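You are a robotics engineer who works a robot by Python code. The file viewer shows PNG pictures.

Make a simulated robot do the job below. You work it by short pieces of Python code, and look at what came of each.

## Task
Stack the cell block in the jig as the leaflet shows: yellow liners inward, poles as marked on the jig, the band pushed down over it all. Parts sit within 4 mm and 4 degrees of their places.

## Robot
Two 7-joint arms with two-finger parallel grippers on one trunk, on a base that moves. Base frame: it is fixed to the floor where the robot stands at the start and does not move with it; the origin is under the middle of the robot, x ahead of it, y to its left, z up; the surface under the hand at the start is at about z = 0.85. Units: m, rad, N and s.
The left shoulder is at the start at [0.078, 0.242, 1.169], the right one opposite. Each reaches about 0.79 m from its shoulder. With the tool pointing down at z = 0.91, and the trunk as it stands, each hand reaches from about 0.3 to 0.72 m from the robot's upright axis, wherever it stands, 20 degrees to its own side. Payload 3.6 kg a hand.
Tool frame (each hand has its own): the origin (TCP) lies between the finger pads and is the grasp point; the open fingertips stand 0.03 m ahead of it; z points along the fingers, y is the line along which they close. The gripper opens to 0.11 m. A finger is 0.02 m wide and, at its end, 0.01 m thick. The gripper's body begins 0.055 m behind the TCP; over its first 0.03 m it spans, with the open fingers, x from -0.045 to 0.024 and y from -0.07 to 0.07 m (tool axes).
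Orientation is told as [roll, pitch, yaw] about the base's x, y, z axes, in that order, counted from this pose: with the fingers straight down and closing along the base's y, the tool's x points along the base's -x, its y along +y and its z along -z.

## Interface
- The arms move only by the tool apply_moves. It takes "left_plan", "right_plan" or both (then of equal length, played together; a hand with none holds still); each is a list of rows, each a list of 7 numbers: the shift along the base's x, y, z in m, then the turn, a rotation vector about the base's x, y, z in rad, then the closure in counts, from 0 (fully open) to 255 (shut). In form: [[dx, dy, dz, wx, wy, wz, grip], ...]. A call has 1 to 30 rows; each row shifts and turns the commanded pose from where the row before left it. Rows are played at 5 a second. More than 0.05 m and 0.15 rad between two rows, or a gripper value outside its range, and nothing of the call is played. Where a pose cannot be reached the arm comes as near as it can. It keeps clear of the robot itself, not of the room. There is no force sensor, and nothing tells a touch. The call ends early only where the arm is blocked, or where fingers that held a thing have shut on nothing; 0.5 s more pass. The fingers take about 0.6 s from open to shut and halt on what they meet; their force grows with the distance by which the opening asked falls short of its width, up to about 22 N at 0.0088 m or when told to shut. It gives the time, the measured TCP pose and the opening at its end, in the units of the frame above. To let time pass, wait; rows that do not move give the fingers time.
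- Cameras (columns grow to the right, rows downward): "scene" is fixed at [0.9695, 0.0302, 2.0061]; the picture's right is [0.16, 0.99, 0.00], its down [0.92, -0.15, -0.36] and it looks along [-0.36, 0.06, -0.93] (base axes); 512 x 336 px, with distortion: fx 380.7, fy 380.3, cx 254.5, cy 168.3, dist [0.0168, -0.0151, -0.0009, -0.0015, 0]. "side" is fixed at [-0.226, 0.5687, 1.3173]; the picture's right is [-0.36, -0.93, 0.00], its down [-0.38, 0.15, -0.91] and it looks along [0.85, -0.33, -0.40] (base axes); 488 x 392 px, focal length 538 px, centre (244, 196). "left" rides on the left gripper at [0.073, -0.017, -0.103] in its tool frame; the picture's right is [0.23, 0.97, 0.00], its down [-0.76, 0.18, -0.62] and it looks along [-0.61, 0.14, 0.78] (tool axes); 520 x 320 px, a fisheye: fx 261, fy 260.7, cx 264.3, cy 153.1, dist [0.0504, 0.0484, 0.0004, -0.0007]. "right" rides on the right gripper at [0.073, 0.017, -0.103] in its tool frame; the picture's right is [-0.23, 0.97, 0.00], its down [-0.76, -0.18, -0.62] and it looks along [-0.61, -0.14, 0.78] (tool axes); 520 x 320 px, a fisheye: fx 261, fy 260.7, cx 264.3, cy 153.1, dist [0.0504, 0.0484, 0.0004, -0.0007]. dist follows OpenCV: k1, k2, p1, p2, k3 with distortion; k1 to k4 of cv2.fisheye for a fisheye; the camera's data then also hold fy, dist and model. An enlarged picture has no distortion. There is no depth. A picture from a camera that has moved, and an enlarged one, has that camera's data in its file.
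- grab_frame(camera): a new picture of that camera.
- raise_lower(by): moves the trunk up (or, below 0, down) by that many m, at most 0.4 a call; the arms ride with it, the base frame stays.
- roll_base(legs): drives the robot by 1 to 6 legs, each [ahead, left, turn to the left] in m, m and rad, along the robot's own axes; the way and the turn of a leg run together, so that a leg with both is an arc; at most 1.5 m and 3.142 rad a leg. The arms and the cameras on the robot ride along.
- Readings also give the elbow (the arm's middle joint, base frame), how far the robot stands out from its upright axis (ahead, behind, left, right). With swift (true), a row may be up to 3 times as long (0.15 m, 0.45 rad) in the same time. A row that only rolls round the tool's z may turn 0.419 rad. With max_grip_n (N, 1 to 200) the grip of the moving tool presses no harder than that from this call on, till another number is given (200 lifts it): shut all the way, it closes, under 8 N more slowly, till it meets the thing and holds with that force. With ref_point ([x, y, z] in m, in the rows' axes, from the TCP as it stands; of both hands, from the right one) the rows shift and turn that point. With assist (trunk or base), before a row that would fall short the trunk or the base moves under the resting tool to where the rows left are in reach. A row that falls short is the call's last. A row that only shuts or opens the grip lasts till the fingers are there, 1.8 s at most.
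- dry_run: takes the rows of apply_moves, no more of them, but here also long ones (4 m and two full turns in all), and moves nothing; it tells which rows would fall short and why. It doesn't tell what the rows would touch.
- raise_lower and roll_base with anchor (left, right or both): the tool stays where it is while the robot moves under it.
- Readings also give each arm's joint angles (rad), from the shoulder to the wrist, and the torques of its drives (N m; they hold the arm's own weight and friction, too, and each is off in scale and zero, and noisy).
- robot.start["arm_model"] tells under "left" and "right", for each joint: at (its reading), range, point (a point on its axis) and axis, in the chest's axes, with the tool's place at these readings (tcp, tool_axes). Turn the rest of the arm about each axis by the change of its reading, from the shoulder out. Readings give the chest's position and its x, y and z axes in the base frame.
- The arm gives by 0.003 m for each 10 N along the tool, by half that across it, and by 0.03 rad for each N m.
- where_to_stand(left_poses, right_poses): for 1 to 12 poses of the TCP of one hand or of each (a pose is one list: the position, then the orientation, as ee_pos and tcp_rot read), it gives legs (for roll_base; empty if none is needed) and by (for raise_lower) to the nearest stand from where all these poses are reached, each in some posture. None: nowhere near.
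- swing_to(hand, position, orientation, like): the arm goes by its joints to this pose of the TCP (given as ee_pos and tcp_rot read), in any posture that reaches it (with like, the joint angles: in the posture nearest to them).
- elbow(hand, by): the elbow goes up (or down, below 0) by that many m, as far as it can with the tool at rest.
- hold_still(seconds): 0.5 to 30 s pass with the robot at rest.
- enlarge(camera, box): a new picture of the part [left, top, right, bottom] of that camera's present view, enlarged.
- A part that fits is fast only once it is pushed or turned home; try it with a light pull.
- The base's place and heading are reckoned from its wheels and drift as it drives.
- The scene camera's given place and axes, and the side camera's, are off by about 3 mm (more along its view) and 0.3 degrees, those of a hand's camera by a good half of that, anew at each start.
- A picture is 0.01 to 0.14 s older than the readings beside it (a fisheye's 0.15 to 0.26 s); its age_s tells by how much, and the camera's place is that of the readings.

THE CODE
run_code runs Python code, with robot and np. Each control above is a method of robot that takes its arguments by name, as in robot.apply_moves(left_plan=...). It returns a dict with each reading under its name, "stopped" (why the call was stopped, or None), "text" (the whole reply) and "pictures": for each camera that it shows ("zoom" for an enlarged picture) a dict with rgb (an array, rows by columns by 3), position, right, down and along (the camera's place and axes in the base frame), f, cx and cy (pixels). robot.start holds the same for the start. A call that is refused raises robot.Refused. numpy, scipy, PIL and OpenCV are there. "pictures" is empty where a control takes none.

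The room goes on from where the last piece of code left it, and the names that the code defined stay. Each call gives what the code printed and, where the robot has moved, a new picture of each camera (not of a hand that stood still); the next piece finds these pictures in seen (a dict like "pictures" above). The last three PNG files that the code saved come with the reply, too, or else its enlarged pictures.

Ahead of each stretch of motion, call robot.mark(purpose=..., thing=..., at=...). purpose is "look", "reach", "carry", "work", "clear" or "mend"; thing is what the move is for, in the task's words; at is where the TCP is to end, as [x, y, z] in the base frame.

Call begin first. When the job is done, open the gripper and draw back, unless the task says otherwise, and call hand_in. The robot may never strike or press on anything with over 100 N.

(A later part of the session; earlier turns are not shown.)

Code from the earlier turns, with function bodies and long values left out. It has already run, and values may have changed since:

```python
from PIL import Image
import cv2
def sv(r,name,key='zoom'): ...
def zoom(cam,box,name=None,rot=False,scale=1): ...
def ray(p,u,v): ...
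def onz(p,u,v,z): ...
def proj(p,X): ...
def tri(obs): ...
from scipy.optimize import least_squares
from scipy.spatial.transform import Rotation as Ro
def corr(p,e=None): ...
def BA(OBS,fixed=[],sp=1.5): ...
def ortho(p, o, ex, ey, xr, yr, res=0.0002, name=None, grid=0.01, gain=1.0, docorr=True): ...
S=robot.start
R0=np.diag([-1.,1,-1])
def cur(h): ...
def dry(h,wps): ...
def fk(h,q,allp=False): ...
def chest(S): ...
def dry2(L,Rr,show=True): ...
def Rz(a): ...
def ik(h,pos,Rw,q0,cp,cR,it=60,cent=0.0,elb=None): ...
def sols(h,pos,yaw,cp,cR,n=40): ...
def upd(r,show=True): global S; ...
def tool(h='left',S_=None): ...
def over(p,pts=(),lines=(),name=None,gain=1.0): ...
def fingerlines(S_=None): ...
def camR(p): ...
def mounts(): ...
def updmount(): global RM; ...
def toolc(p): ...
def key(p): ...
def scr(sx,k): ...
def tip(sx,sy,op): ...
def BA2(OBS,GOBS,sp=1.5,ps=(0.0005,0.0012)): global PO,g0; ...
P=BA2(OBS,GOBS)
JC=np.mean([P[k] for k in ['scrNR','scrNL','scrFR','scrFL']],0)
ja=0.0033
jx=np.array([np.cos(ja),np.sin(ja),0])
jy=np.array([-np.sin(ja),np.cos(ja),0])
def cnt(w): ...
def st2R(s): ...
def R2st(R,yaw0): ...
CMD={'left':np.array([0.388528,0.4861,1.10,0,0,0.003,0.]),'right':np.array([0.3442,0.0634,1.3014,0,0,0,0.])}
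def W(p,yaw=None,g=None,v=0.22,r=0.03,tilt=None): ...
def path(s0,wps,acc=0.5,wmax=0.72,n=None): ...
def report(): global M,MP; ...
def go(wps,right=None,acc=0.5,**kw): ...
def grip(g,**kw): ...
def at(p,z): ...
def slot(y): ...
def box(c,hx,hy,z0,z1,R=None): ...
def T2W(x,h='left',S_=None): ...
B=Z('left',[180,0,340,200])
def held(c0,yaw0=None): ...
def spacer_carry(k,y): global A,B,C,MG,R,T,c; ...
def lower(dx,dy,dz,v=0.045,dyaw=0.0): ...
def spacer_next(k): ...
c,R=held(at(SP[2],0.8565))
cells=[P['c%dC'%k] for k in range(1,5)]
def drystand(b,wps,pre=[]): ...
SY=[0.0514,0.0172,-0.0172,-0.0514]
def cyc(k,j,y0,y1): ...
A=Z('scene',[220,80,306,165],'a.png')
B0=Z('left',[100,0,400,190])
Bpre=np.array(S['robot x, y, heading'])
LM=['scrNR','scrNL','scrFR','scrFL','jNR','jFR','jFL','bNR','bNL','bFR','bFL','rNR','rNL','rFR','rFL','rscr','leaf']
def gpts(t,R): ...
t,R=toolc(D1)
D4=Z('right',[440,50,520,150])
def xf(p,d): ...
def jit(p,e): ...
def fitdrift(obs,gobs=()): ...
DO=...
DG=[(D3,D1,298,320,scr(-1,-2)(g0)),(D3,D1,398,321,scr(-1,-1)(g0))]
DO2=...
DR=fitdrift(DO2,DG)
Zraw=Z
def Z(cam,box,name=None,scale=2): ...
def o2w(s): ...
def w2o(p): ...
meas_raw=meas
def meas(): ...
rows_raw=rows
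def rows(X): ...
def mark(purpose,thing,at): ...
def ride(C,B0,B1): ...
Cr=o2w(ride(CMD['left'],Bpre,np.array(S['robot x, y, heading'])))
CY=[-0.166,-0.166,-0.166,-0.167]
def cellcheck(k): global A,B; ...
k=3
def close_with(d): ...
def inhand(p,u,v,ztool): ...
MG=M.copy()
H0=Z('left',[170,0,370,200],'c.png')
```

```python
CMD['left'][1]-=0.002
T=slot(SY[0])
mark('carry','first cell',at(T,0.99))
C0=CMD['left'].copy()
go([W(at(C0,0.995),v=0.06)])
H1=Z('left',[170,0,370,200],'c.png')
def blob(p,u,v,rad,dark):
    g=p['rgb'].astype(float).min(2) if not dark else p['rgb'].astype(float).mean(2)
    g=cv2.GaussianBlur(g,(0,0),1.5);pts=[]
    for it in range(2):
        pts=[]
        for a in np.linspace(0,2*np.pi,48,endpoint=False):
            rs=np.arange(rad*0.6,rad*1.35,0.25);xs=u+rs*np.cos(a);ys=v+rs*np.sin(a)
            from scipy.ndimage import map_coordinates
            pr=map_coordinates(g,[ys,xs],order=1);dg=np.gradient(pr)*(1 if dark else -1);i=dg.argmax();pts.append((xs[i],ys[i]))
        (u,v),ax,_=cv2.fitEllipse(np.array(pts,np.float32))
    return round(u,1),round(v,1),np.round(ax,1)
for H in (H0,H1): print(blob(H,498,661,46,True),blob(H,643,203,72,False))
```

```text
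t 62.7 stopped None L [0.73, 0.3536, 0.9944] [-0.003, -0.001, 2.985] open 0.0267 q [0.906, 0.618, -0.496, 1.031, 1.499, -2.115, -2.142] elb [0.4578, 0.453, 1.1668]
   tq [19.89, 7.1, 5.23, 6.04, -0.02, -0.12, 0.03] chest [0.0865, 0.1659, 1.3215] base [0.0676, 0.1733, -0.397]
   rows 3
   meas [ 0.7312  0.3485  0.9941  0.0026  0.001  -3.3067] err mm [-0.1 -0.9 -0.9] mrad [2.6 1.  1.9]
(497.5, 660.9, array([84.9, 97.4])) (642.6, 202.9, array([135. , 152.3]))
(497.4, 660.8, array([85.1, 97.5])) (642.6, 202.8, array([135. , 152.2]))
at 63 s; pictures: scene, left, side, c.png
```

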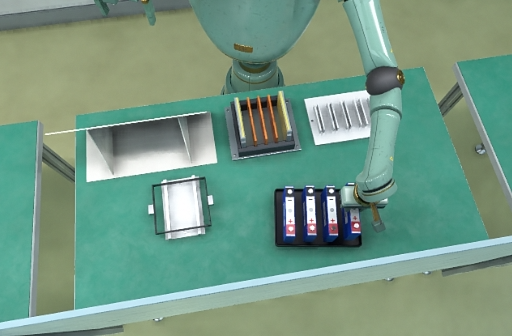

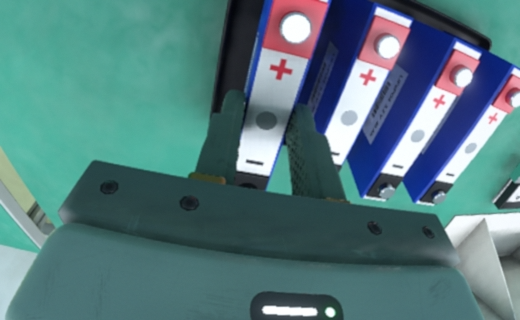

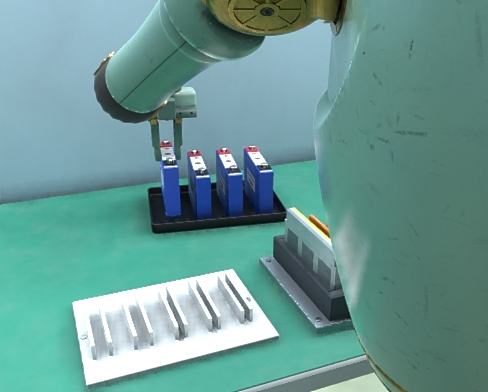

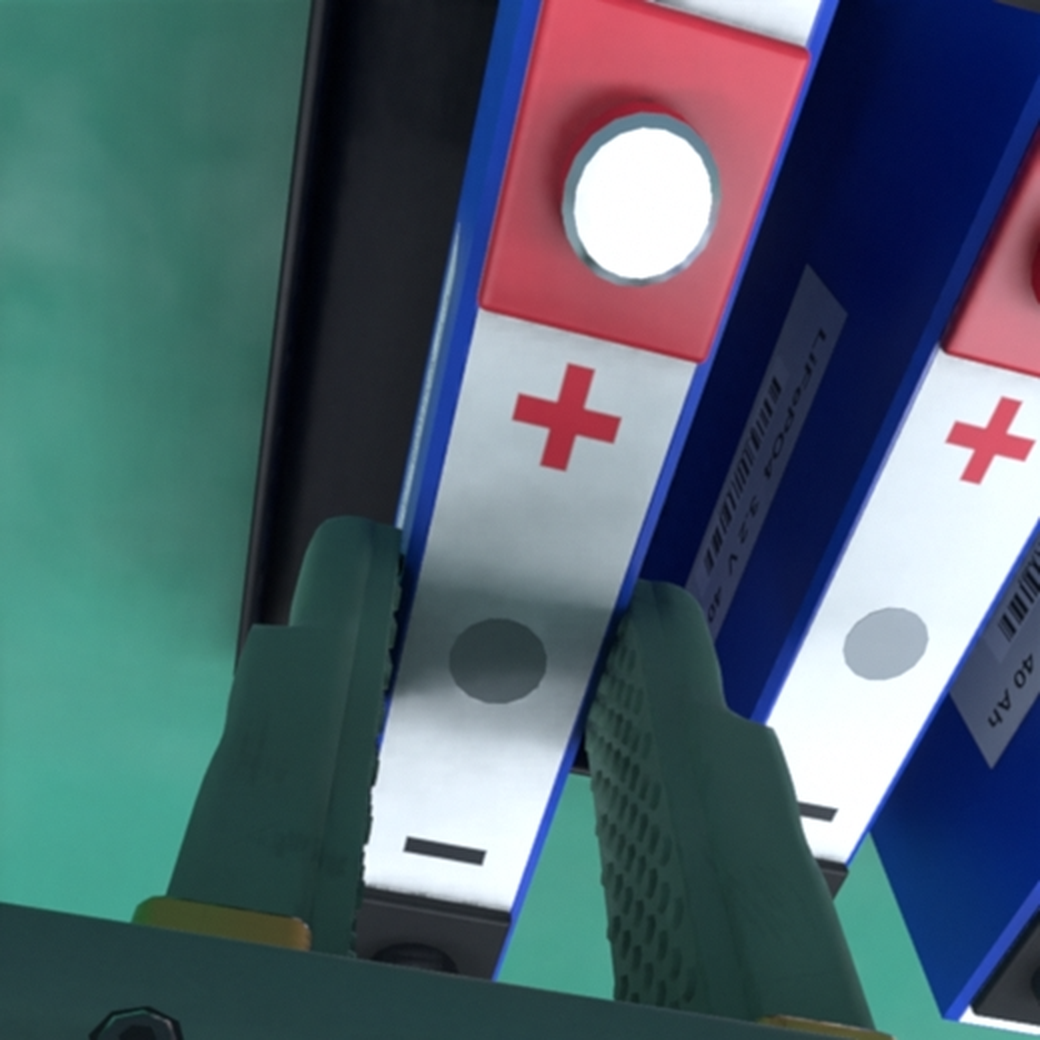

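```python
print(inhand(H1,497.4,660.8,0.0205),inhand(H1,642.6,202.8,0.0115),inhand(H1,445,851,0.0205),inhand(H1,566,417,0.0205))
go([W(at(C0,1.085),v=0.15,r=0.003),W(at(C0,1.105),r=0.015),W(at(T,1.105)+[0.015,0.005,0],ja-0.1,r=0.01),W(at(T,1.083),ja,v=0.08)])
def cellhover():
    global A,B,H,c,R
    H=Z('left',[170,0,370,200]);b1=blob(H,498,661,46,True);b2=blob(H,643,203,72,False);print(b1,b2,inhand(H,b1[0],b1[1],MG[2]-0.95),inhand(H,b2[0],b2[1],MG[2]-0.959))
    c,R=held(at(cells[k],0.853));print('bottom',c,'slot',T,R2st(R,0))
    A=Z('side',[230,110,380,300]);B=Z('scene',[220,70,316,165]);C=Z('left',[90,0,420,200])
    L=box(c,.0738,.0135,0.001,0.0958,R)
    over(A,[],L,'a.png',1.3);over(B,[],L,'b.png',1.3);over(C,[P[n] for n in LM],L[:1],'c.png',1.2)
    return C
C=cellhover()
```

```text
[-0.0003  0.0001  0.0205] [0.0541 0.0004 0.0115] [-0.0318  0.0001  0.0205] [0.0308 0.0002 0.0205]
t 68.9 stopped None L [0.3872, 0.1986, 1.0839] [-0.002, 0.0, 0.013] open 0.0267 q [1.424, 0.773, -1.552, 2.419, 2.018, -1.948, 2.683] elb [0.4911, 0.4691, 1.2712]
   tq [13.28, 0.81, 7.21, 1.45, -0.1, 0.0, -0.02] chest [0.0859, 0.1653, 1.3207] base [0.0676, 0.1733, -0.397]
   rows 29
   meas [ 0.3893  0.1971  1.0842 -0.0019 -0.0001  0.0033] err mm [ 1.4 -0.9  1.2] mrad [-1.9 -0.1 -0. ]
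(498.8, 660.1, array([87. , 97.4])) (634.9, 204.1, array([149.9, 158.2])) [-0.      0.0002  0.0203] [ 0.0538 -0.0003  0.0113]
bottom [0.3887 0.1969 0.9669] slot [0.3879 0.1981 0.8605] [np.float64(-0.0019233804432047912), np.float64(4.45763437598863e-06), np.float64(0.0032536879584258776)]
at 69 s; pictures: scene, left, side, a.png, b.png, c.png
```

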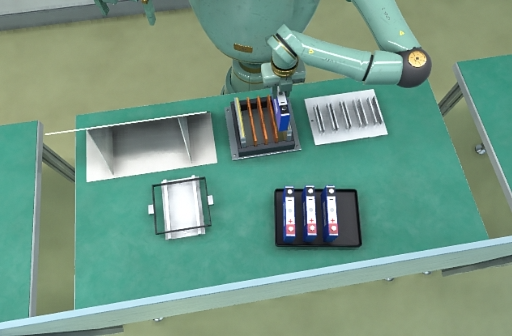

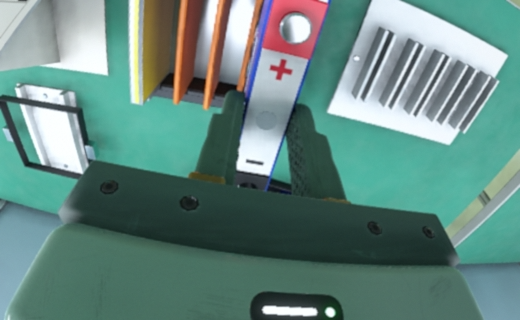

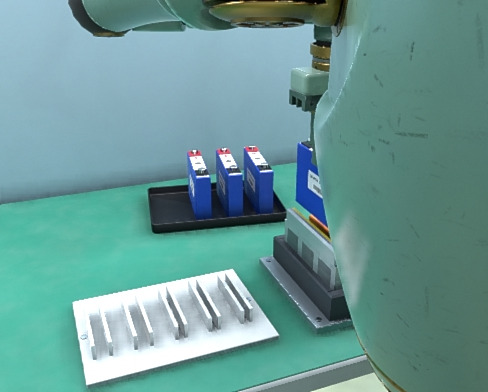

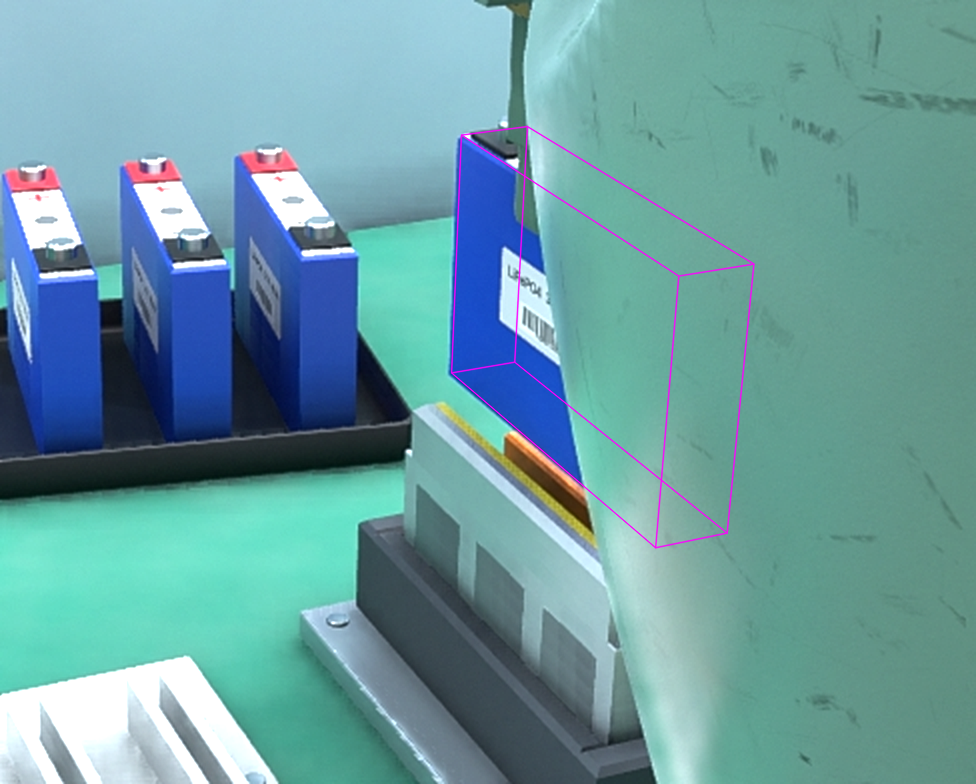

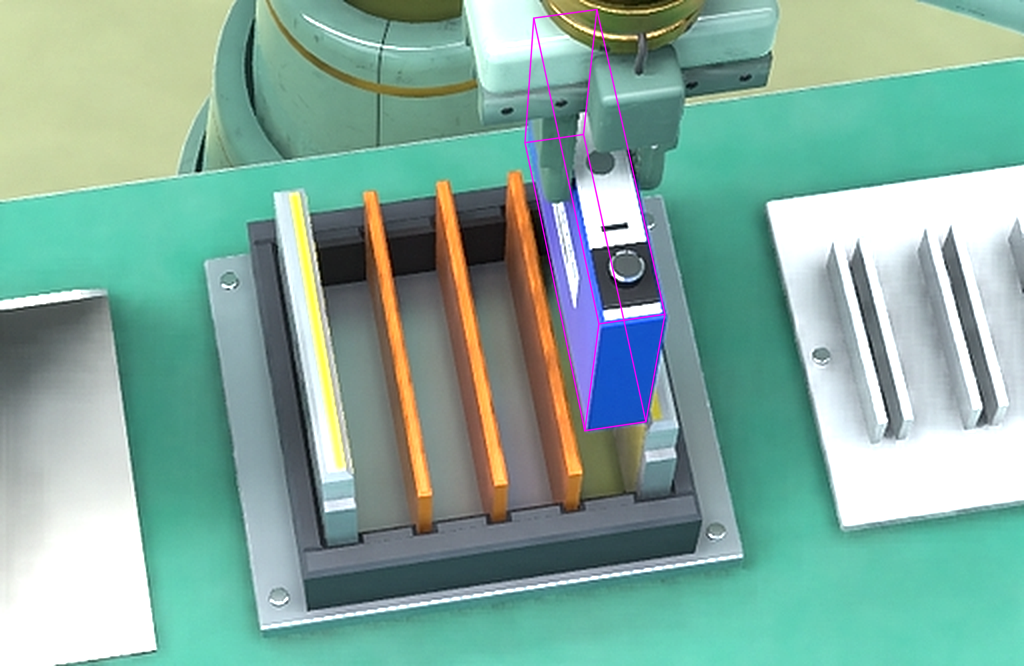

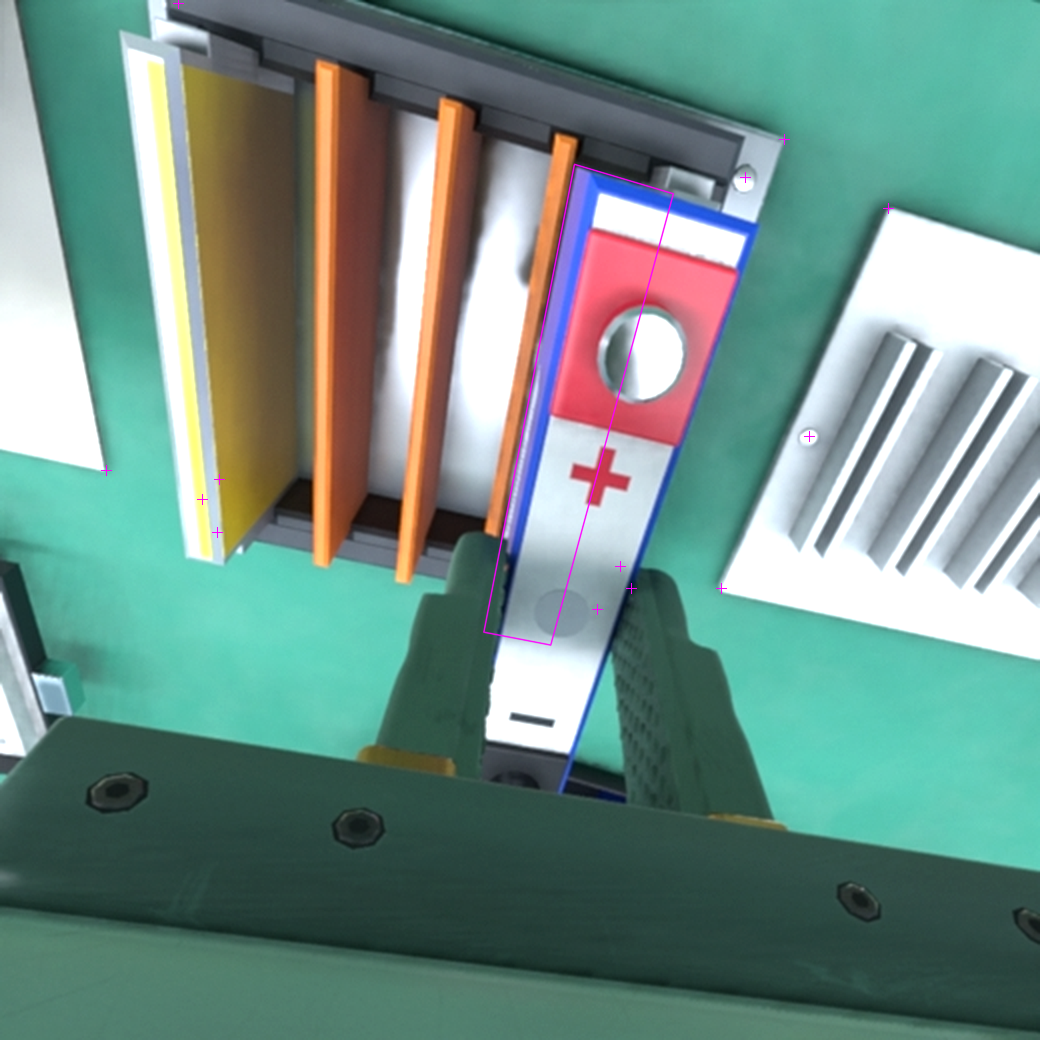

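```python
ims=[ortho(p,at(JC,z),jy,jx,(-.09,.09),yr,0.00015,gain=1.1,grid=0.005 if False else 0.01) for p,z in ((C,0.935),(B0,0.935),(B0,0.958),(C,0.958)) for yr in ((-.085,-.06),(.06,.085))]
Image.fromarray(np.vstack(ims[:4])).save('a.png');Image.fromarray(np.vstack(ims[4:])).save('b.png')
```

```text
at 69 s; pictures: a.png, b.png
```

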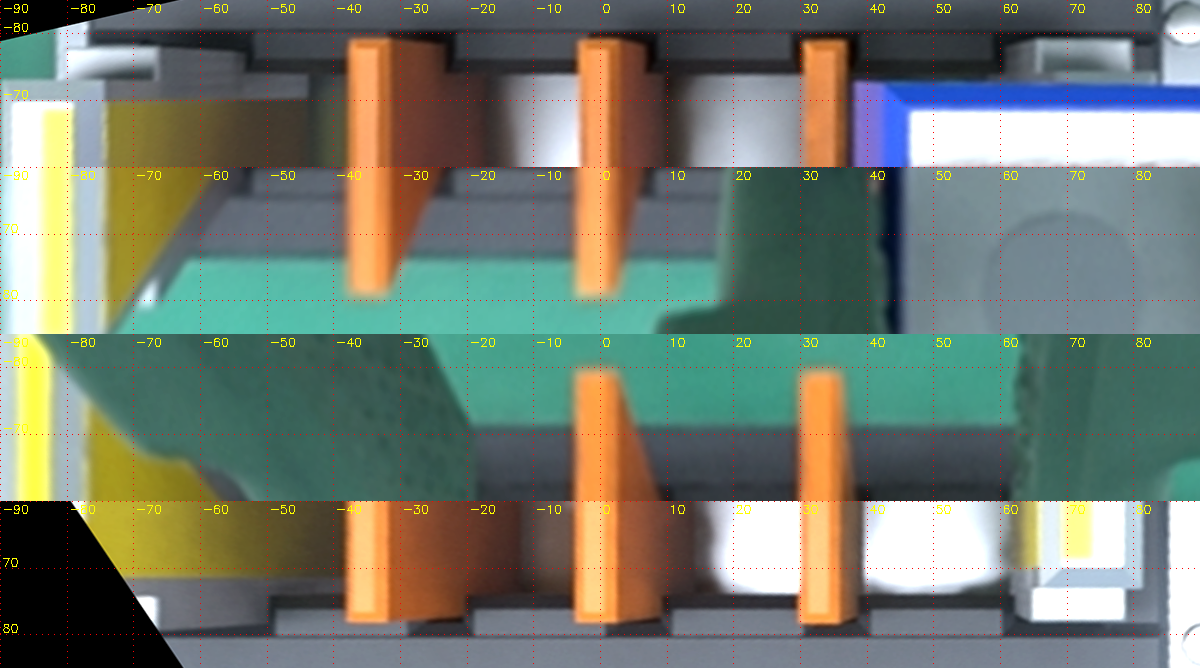

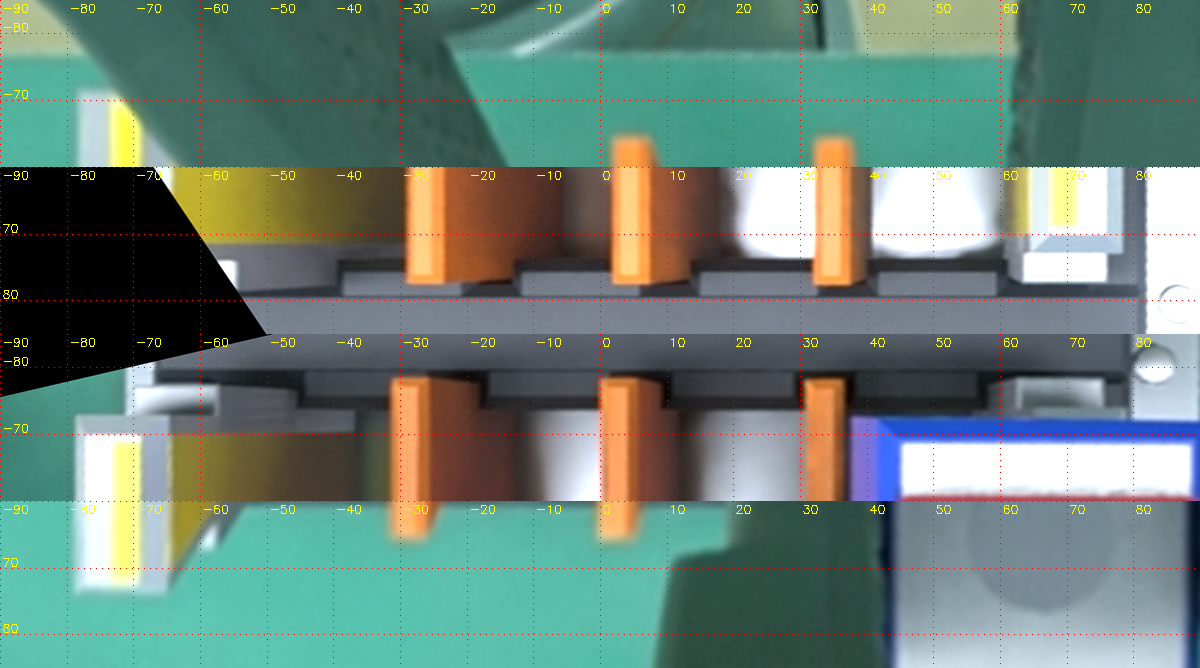

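```python
lower(-0.0006,0.0003,0.9903-M[2],v=0.055)
H=Z('left',[170,0,370,200],'c.png');print(blob(H,498,661,46,True))
c,R=held(at(cells[k],0.853));print('bottom',c,'slot',T,R2st(R,0))
A=Z('side',[260,160,350,280],'a.png');B=Z('scene',[220,70,316,165]);over(B,[],box(c,.0738,.0135,0.001,0.0958,R),'b.png',1.3)
```

```text
t 71.4 stopped None L [0.3888, 0.199, 0.9881] [-0.002, 0.0, 0.013] open 0.0267 q [1.121, 0.763, -1.588, 2.3, 1.649, -1.869, 2.55] elb [0.4686, 0.4751, 1.2021]
   tq [12.15, 1.07, 6.79, 3.65, -0.03, 0.09, -0.03] chest [0.0861, 0.1644, 1.3215] base [0.0676, 0.1733, -0.397]
   rows 10
   meas [ 0.3895  0.1975  0.9901 -0.0022 -0.0008  0.0027] err mm [ 2.1 -0.8  0.9] mrad [-2.2 -0.8 -0.6]
(496.6, 665.0, array([ 95.1, 101.4]))
bottom [0.389  0.1973 0.8728] slot [0.3879 0.1981 0.8605] [np.float64(-0.002176896793467604), np.float64(-0.0007257949401629963), np.float64(0.002713031327710137)]
at 71 s; pictures: scene, left, side, c.png, a.png, b.png
```

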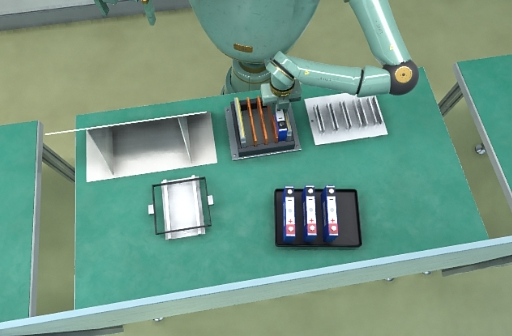

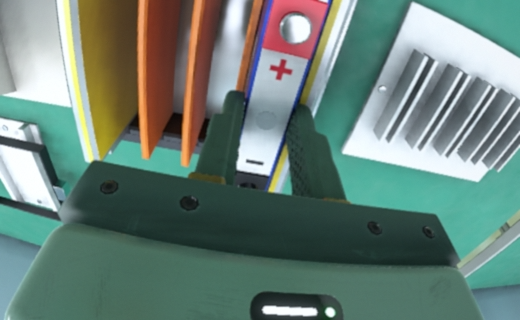

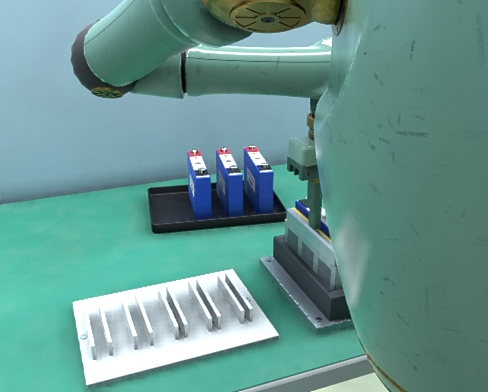

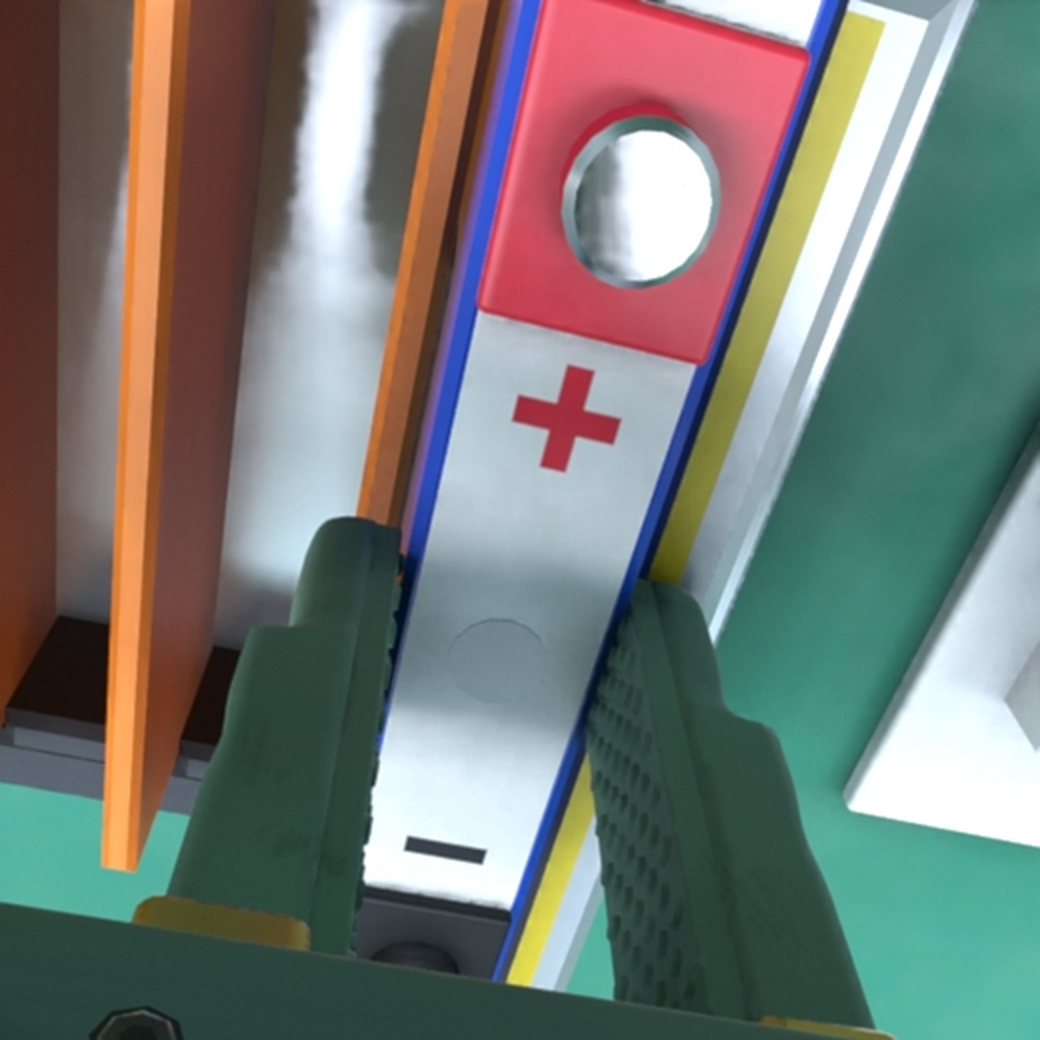

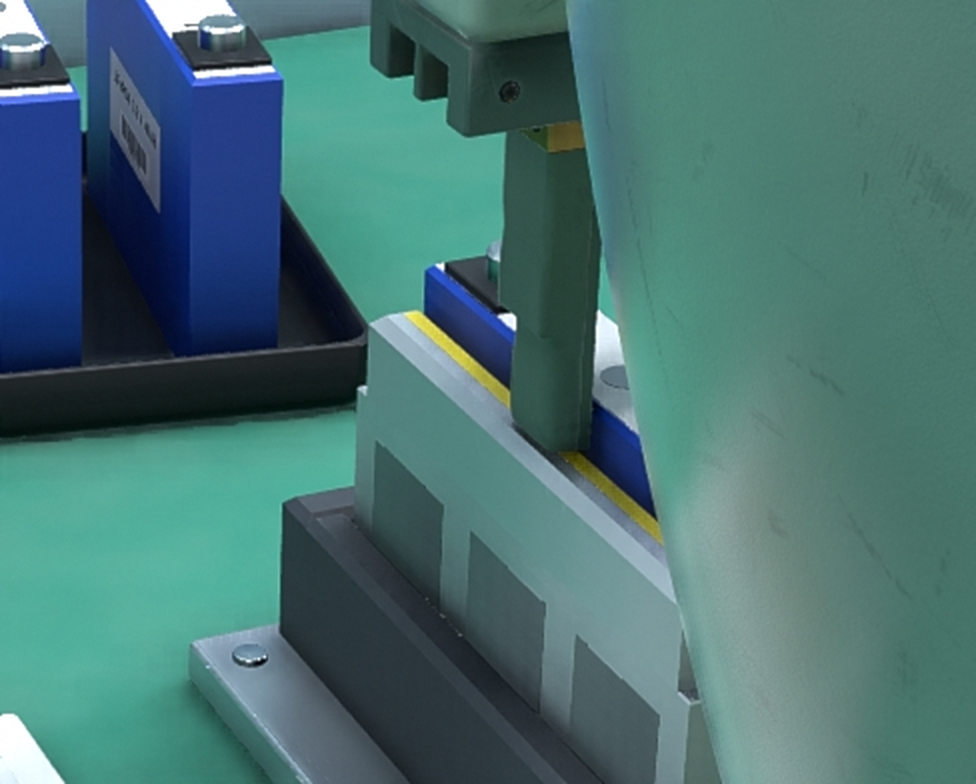

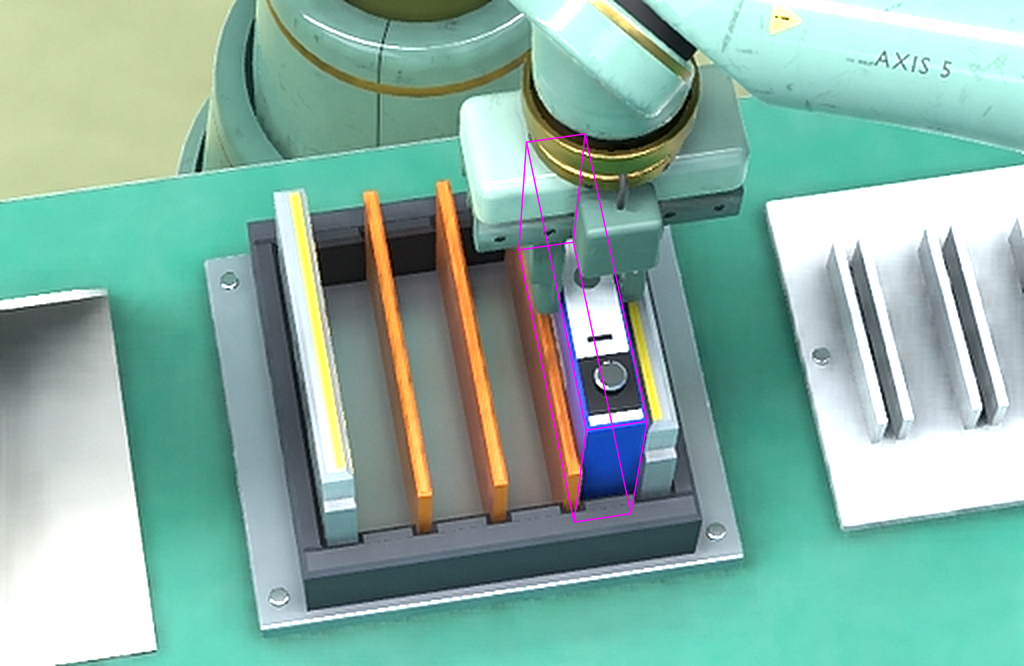

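```python
mark('clear','first cell',at(T,1.03))
grip(cnt(0.046))
H=Z('left',[170,0,370,200]);L=box(slot(0.0506),.0738,.0135,0.001,0.0958)
over(H,[slot(0.0506)+[0,0,0.097],slot(0.0506)+[-0.054,0,0.106]],L[1:2],'c.png')
A=Z('side',[260,160,350,280]);over(A,[],L[1:2],'a.png');B=Z('scene',[220,70,316,165]);over(B,[],L[1:2],'b.png',1.3)
```

```text
t 72.0 stopped None L [0.3888, 0.1992, 0.9878] [-0.003, 0.0, 0.013] open 0.046 q [1.119, 0.763, -1.588, 2.299, 1.648, -1.868, 2.546] elb [0.468, 0.4812, 1.2015]
   tq [10.11, 2.19, 4.79, 3.03, -0.07, -0.02, 0.01] chest [0.0857, 0.1646, 1.3216] base [0.0676, 0.1733, -0.397]
   meas [ 0.3895  0.1978  0.9897 -0.0029 -0.001   0.0027] err mm [ 2.2 -0.6  0.6] mrad [-2.9 -1.  -0.6]
at 72 s; pictures: scene, left, side, c.png, a.png, b.png
```

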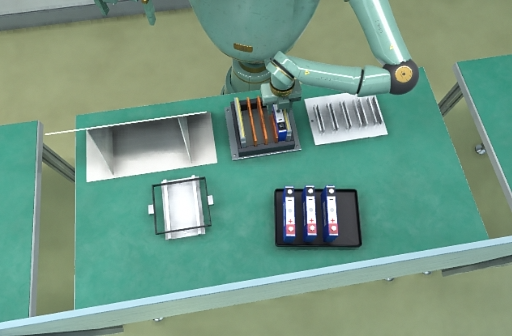

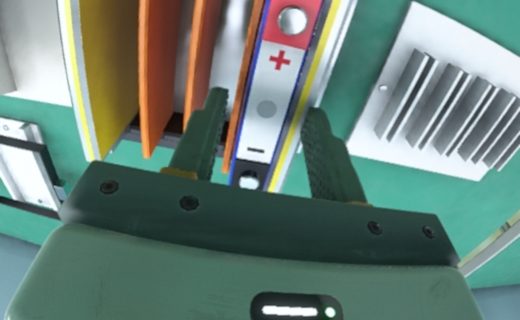

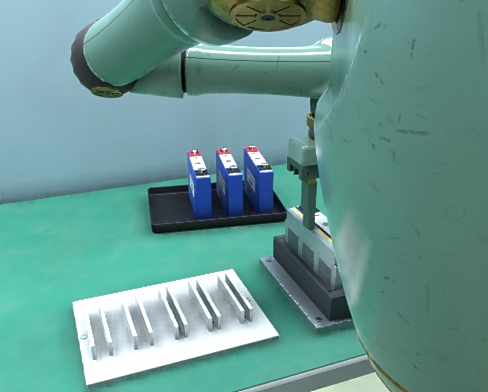

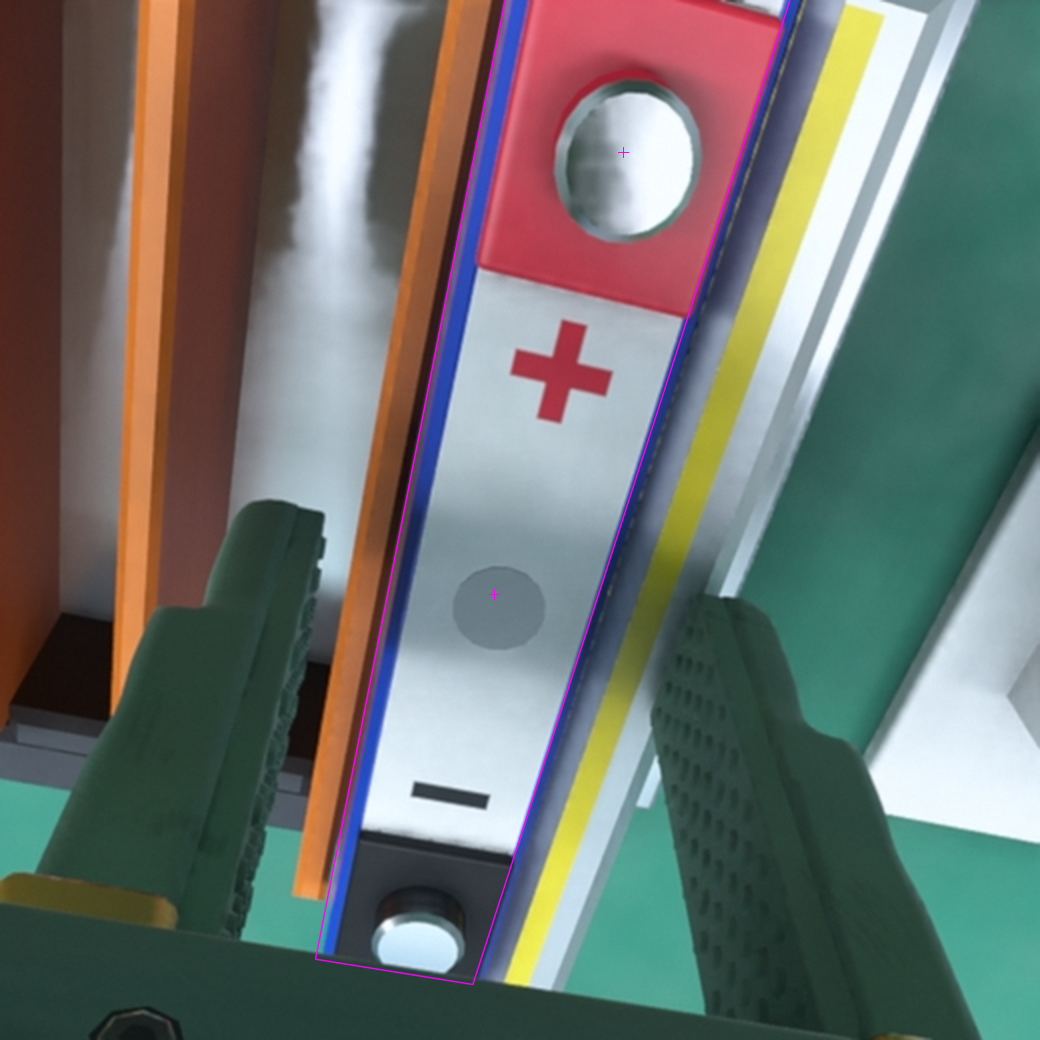

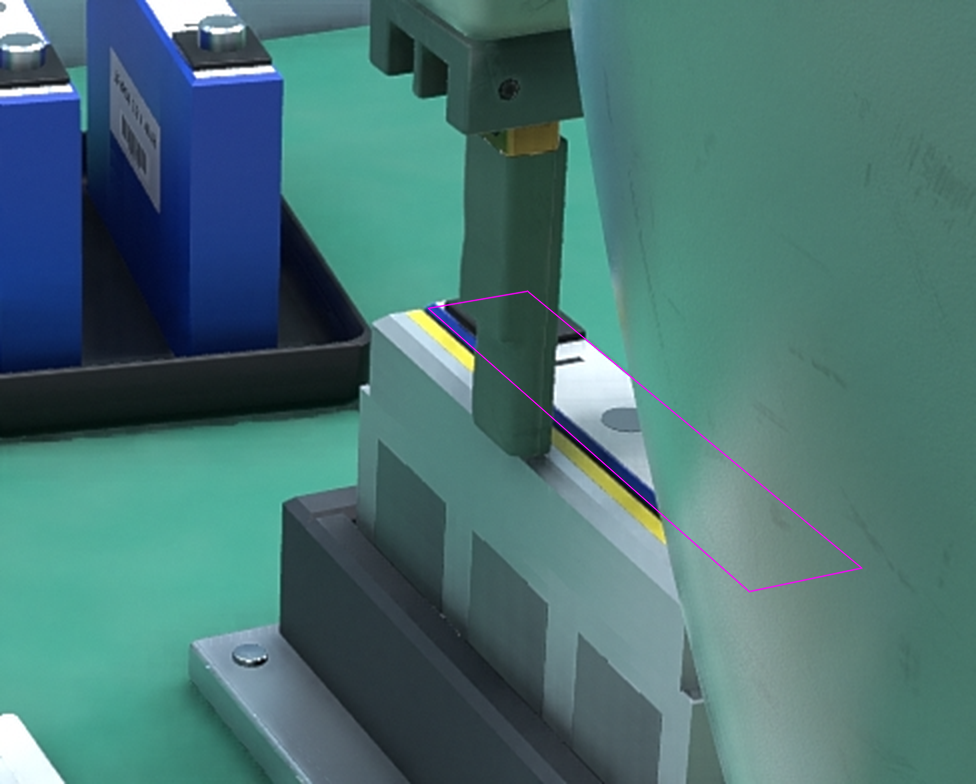

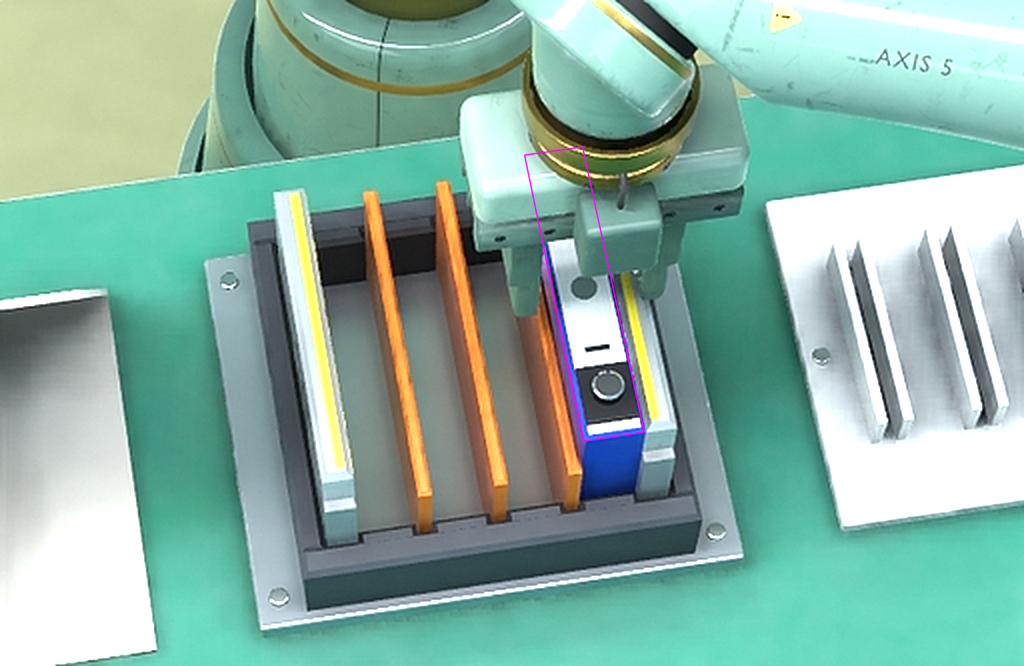

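```python
def cell_reach(k,yaw,name,off=(0,0.0008,0)):
    C0=CMD['left'].copy();t=cells[k]+off
    mark('reach',name,at(t,0.970))
    go([W(at(C0,1.035),v=0.15,r=0.025),W(at(t,1.035),yaw,r=0.03),W(at(t,0.995),v=0.12,r=0.004),W(at(t,0.9703),v=0.06)])
    cellcheck(k)
k=2;cell_reach(k,CY[k],'second cell')
```

```text
t 75.1 stopped None L [0.7249, 0.2972, 0.9707] [-0.002, 0.001, -0.151] open 0.046 q [1.183, 0.675, -1.258, 0.965, 1.787, -1.679, 1.012] elb [0.4854, 0.4471, 1.2189]
   tq [16.57, 3.62, 5.11, 1.4, -0.11, 0.0, -0.04] chest [0.0857, 0.1646, 1.3215] base [0.0676, 0.1733, -0.397]
   rows 14
   meas [ 0.726   0.2924  0.971  -0.0029  0.0021 -0.1605] err mm [ 1.8 -1.2  0.7] mrad [-2.9  2.1  5.5]
cell in hand frame [-0.0018  0.0001 -0.0211]
at 75 s; pictures: scene, left, side, a.png, b.png
```

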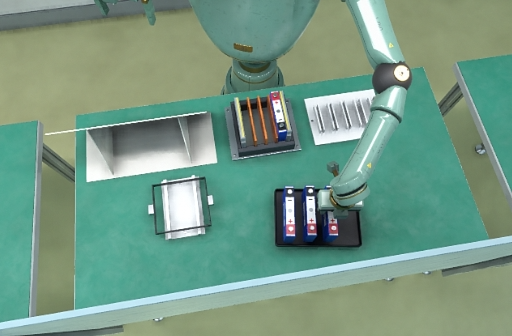

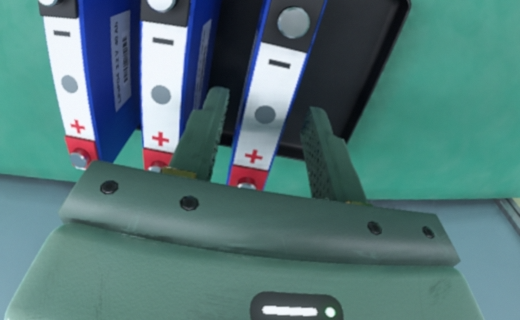

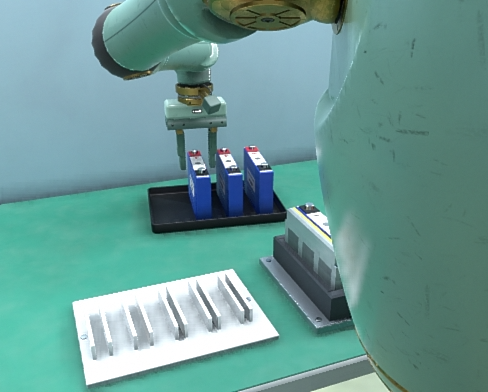

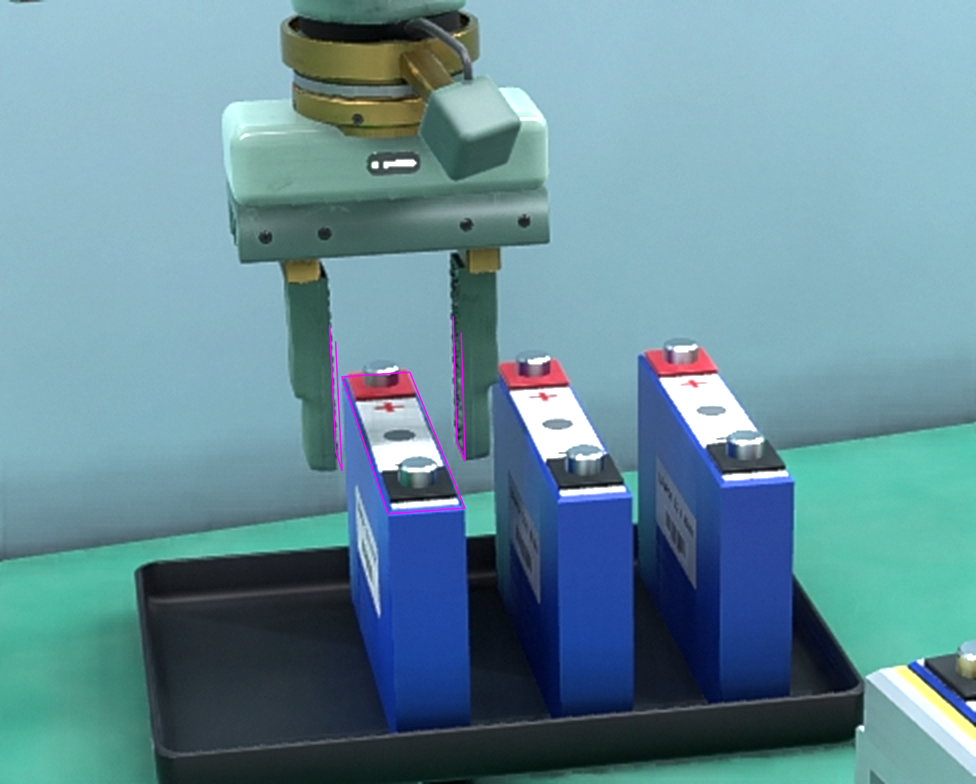

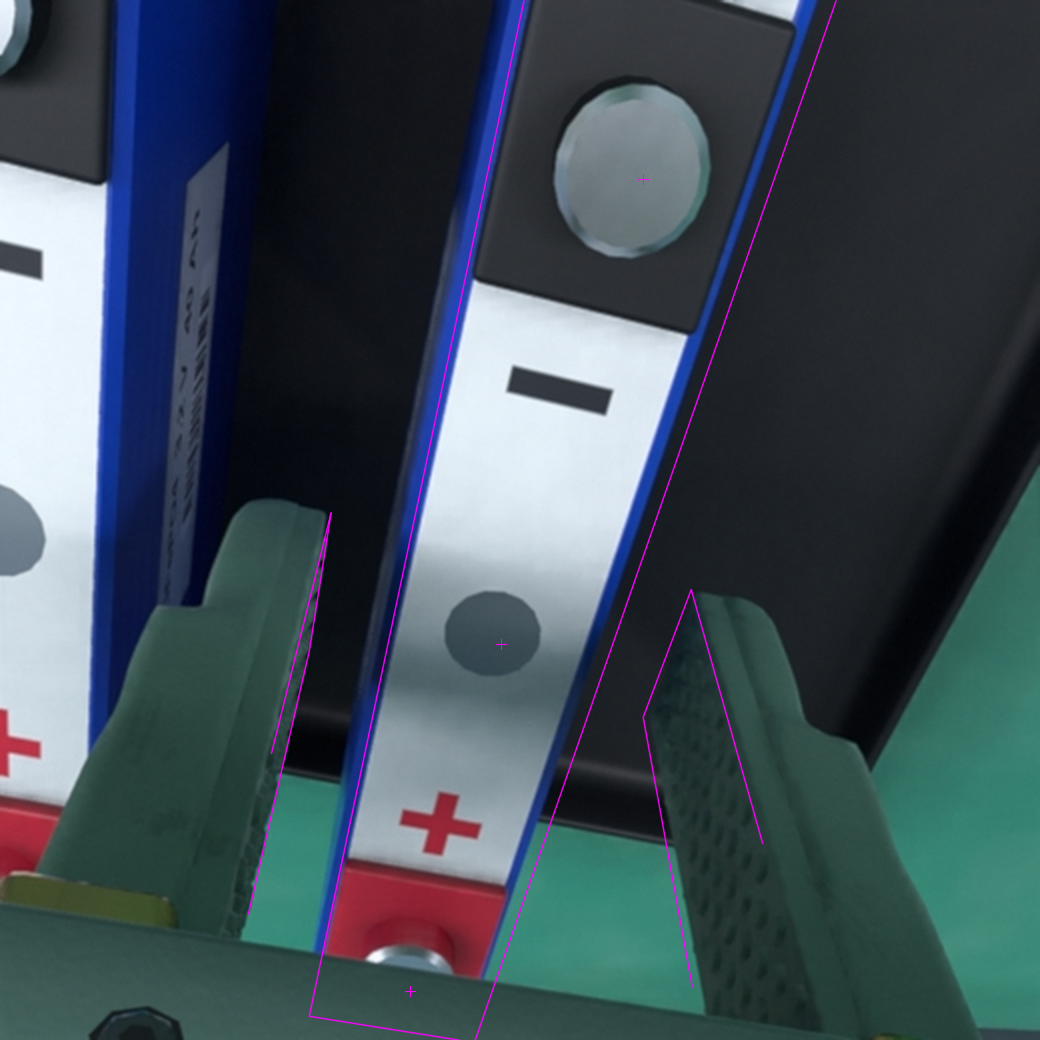

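```python
def fitcell(p,uv,pitch0=0.0,sp=0.003):
    # uv: terminal, near sign, vent, far sign ; result in tool frame: vent position, pitch, yaw
    t,R=toolc(p);q=corr(p);Lm=np.array([[0.054,0,-0.009],[0.0311,0,0],[0,0,0],[-0.0311,0,0]])
    def f(x):
        X=t+(R@(x[:3]+Ro.from_rotvec([0,x[3],x[4]]).apply(Lm)).T).T
        return np.concatenate([((proj(q,X)-uv)/1.0).ravel(),[(x[3]-pitch0)/sp]])
    s=least_squares(f,[0,0,0.02,0,0],x_scale=1e-3);print('cell in tool',s.x,s.fun.round(1));return s.x
fitcell(H1,np.array([[641,200],[566,417],[497.4,660.8],[445,851]]))
x=fitcell(B,np.array([[632,170],[560,390],[492,633],[440,824]]))
d=(st2R(M).as_matrix()@R0)@np.array([x[0],x[1],0]);d[2]=-0.0008;print(d)
close_with(d);MG=M.copy()
H0=Z('left',[170,0,370,200],'c.png')
```

```text
cell in tool [ 0.0004 -0.0001  0.0192  0.      0.0019] [-0.   0.9 -0.  -1.9  0.1  0.9 -0.1  0.1  0. ]
cell in tool [ 0.0019 -0.0011  0.0229  0.0001  0.0043] [ 0.4  1.4 -0.6 -2.8  0.1  1.1  0.2  0.3  0. ]
[-0.002  -0.0008 -0.0008]
t 75.8 stopped None L [0.7234, 0.2961, 0.9718] [0.001, 0.001, -0.159] open 0.0268 q [1.182, 0.679, -1.26, 0.977, 1.784, -1.679, 1.016] elb [0.4838, 0.4463, 1.2188]
   tq [15.58, 2.9, 4.42, 1.58, 0.3, -0.06, 0.03] chest [0.086, 0.1645, 1.3215] base [0.0676, 0.1733, -0.397]
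   meas [ 0.7244  0.2911  0.9701  0.0004  0.0014 -0.1686] err mm [ 2.3 -1.6  0.6] mrad [ 0.4  1.4 -2.6]
at 76 s; pictures: scene, left, side, c.png
```

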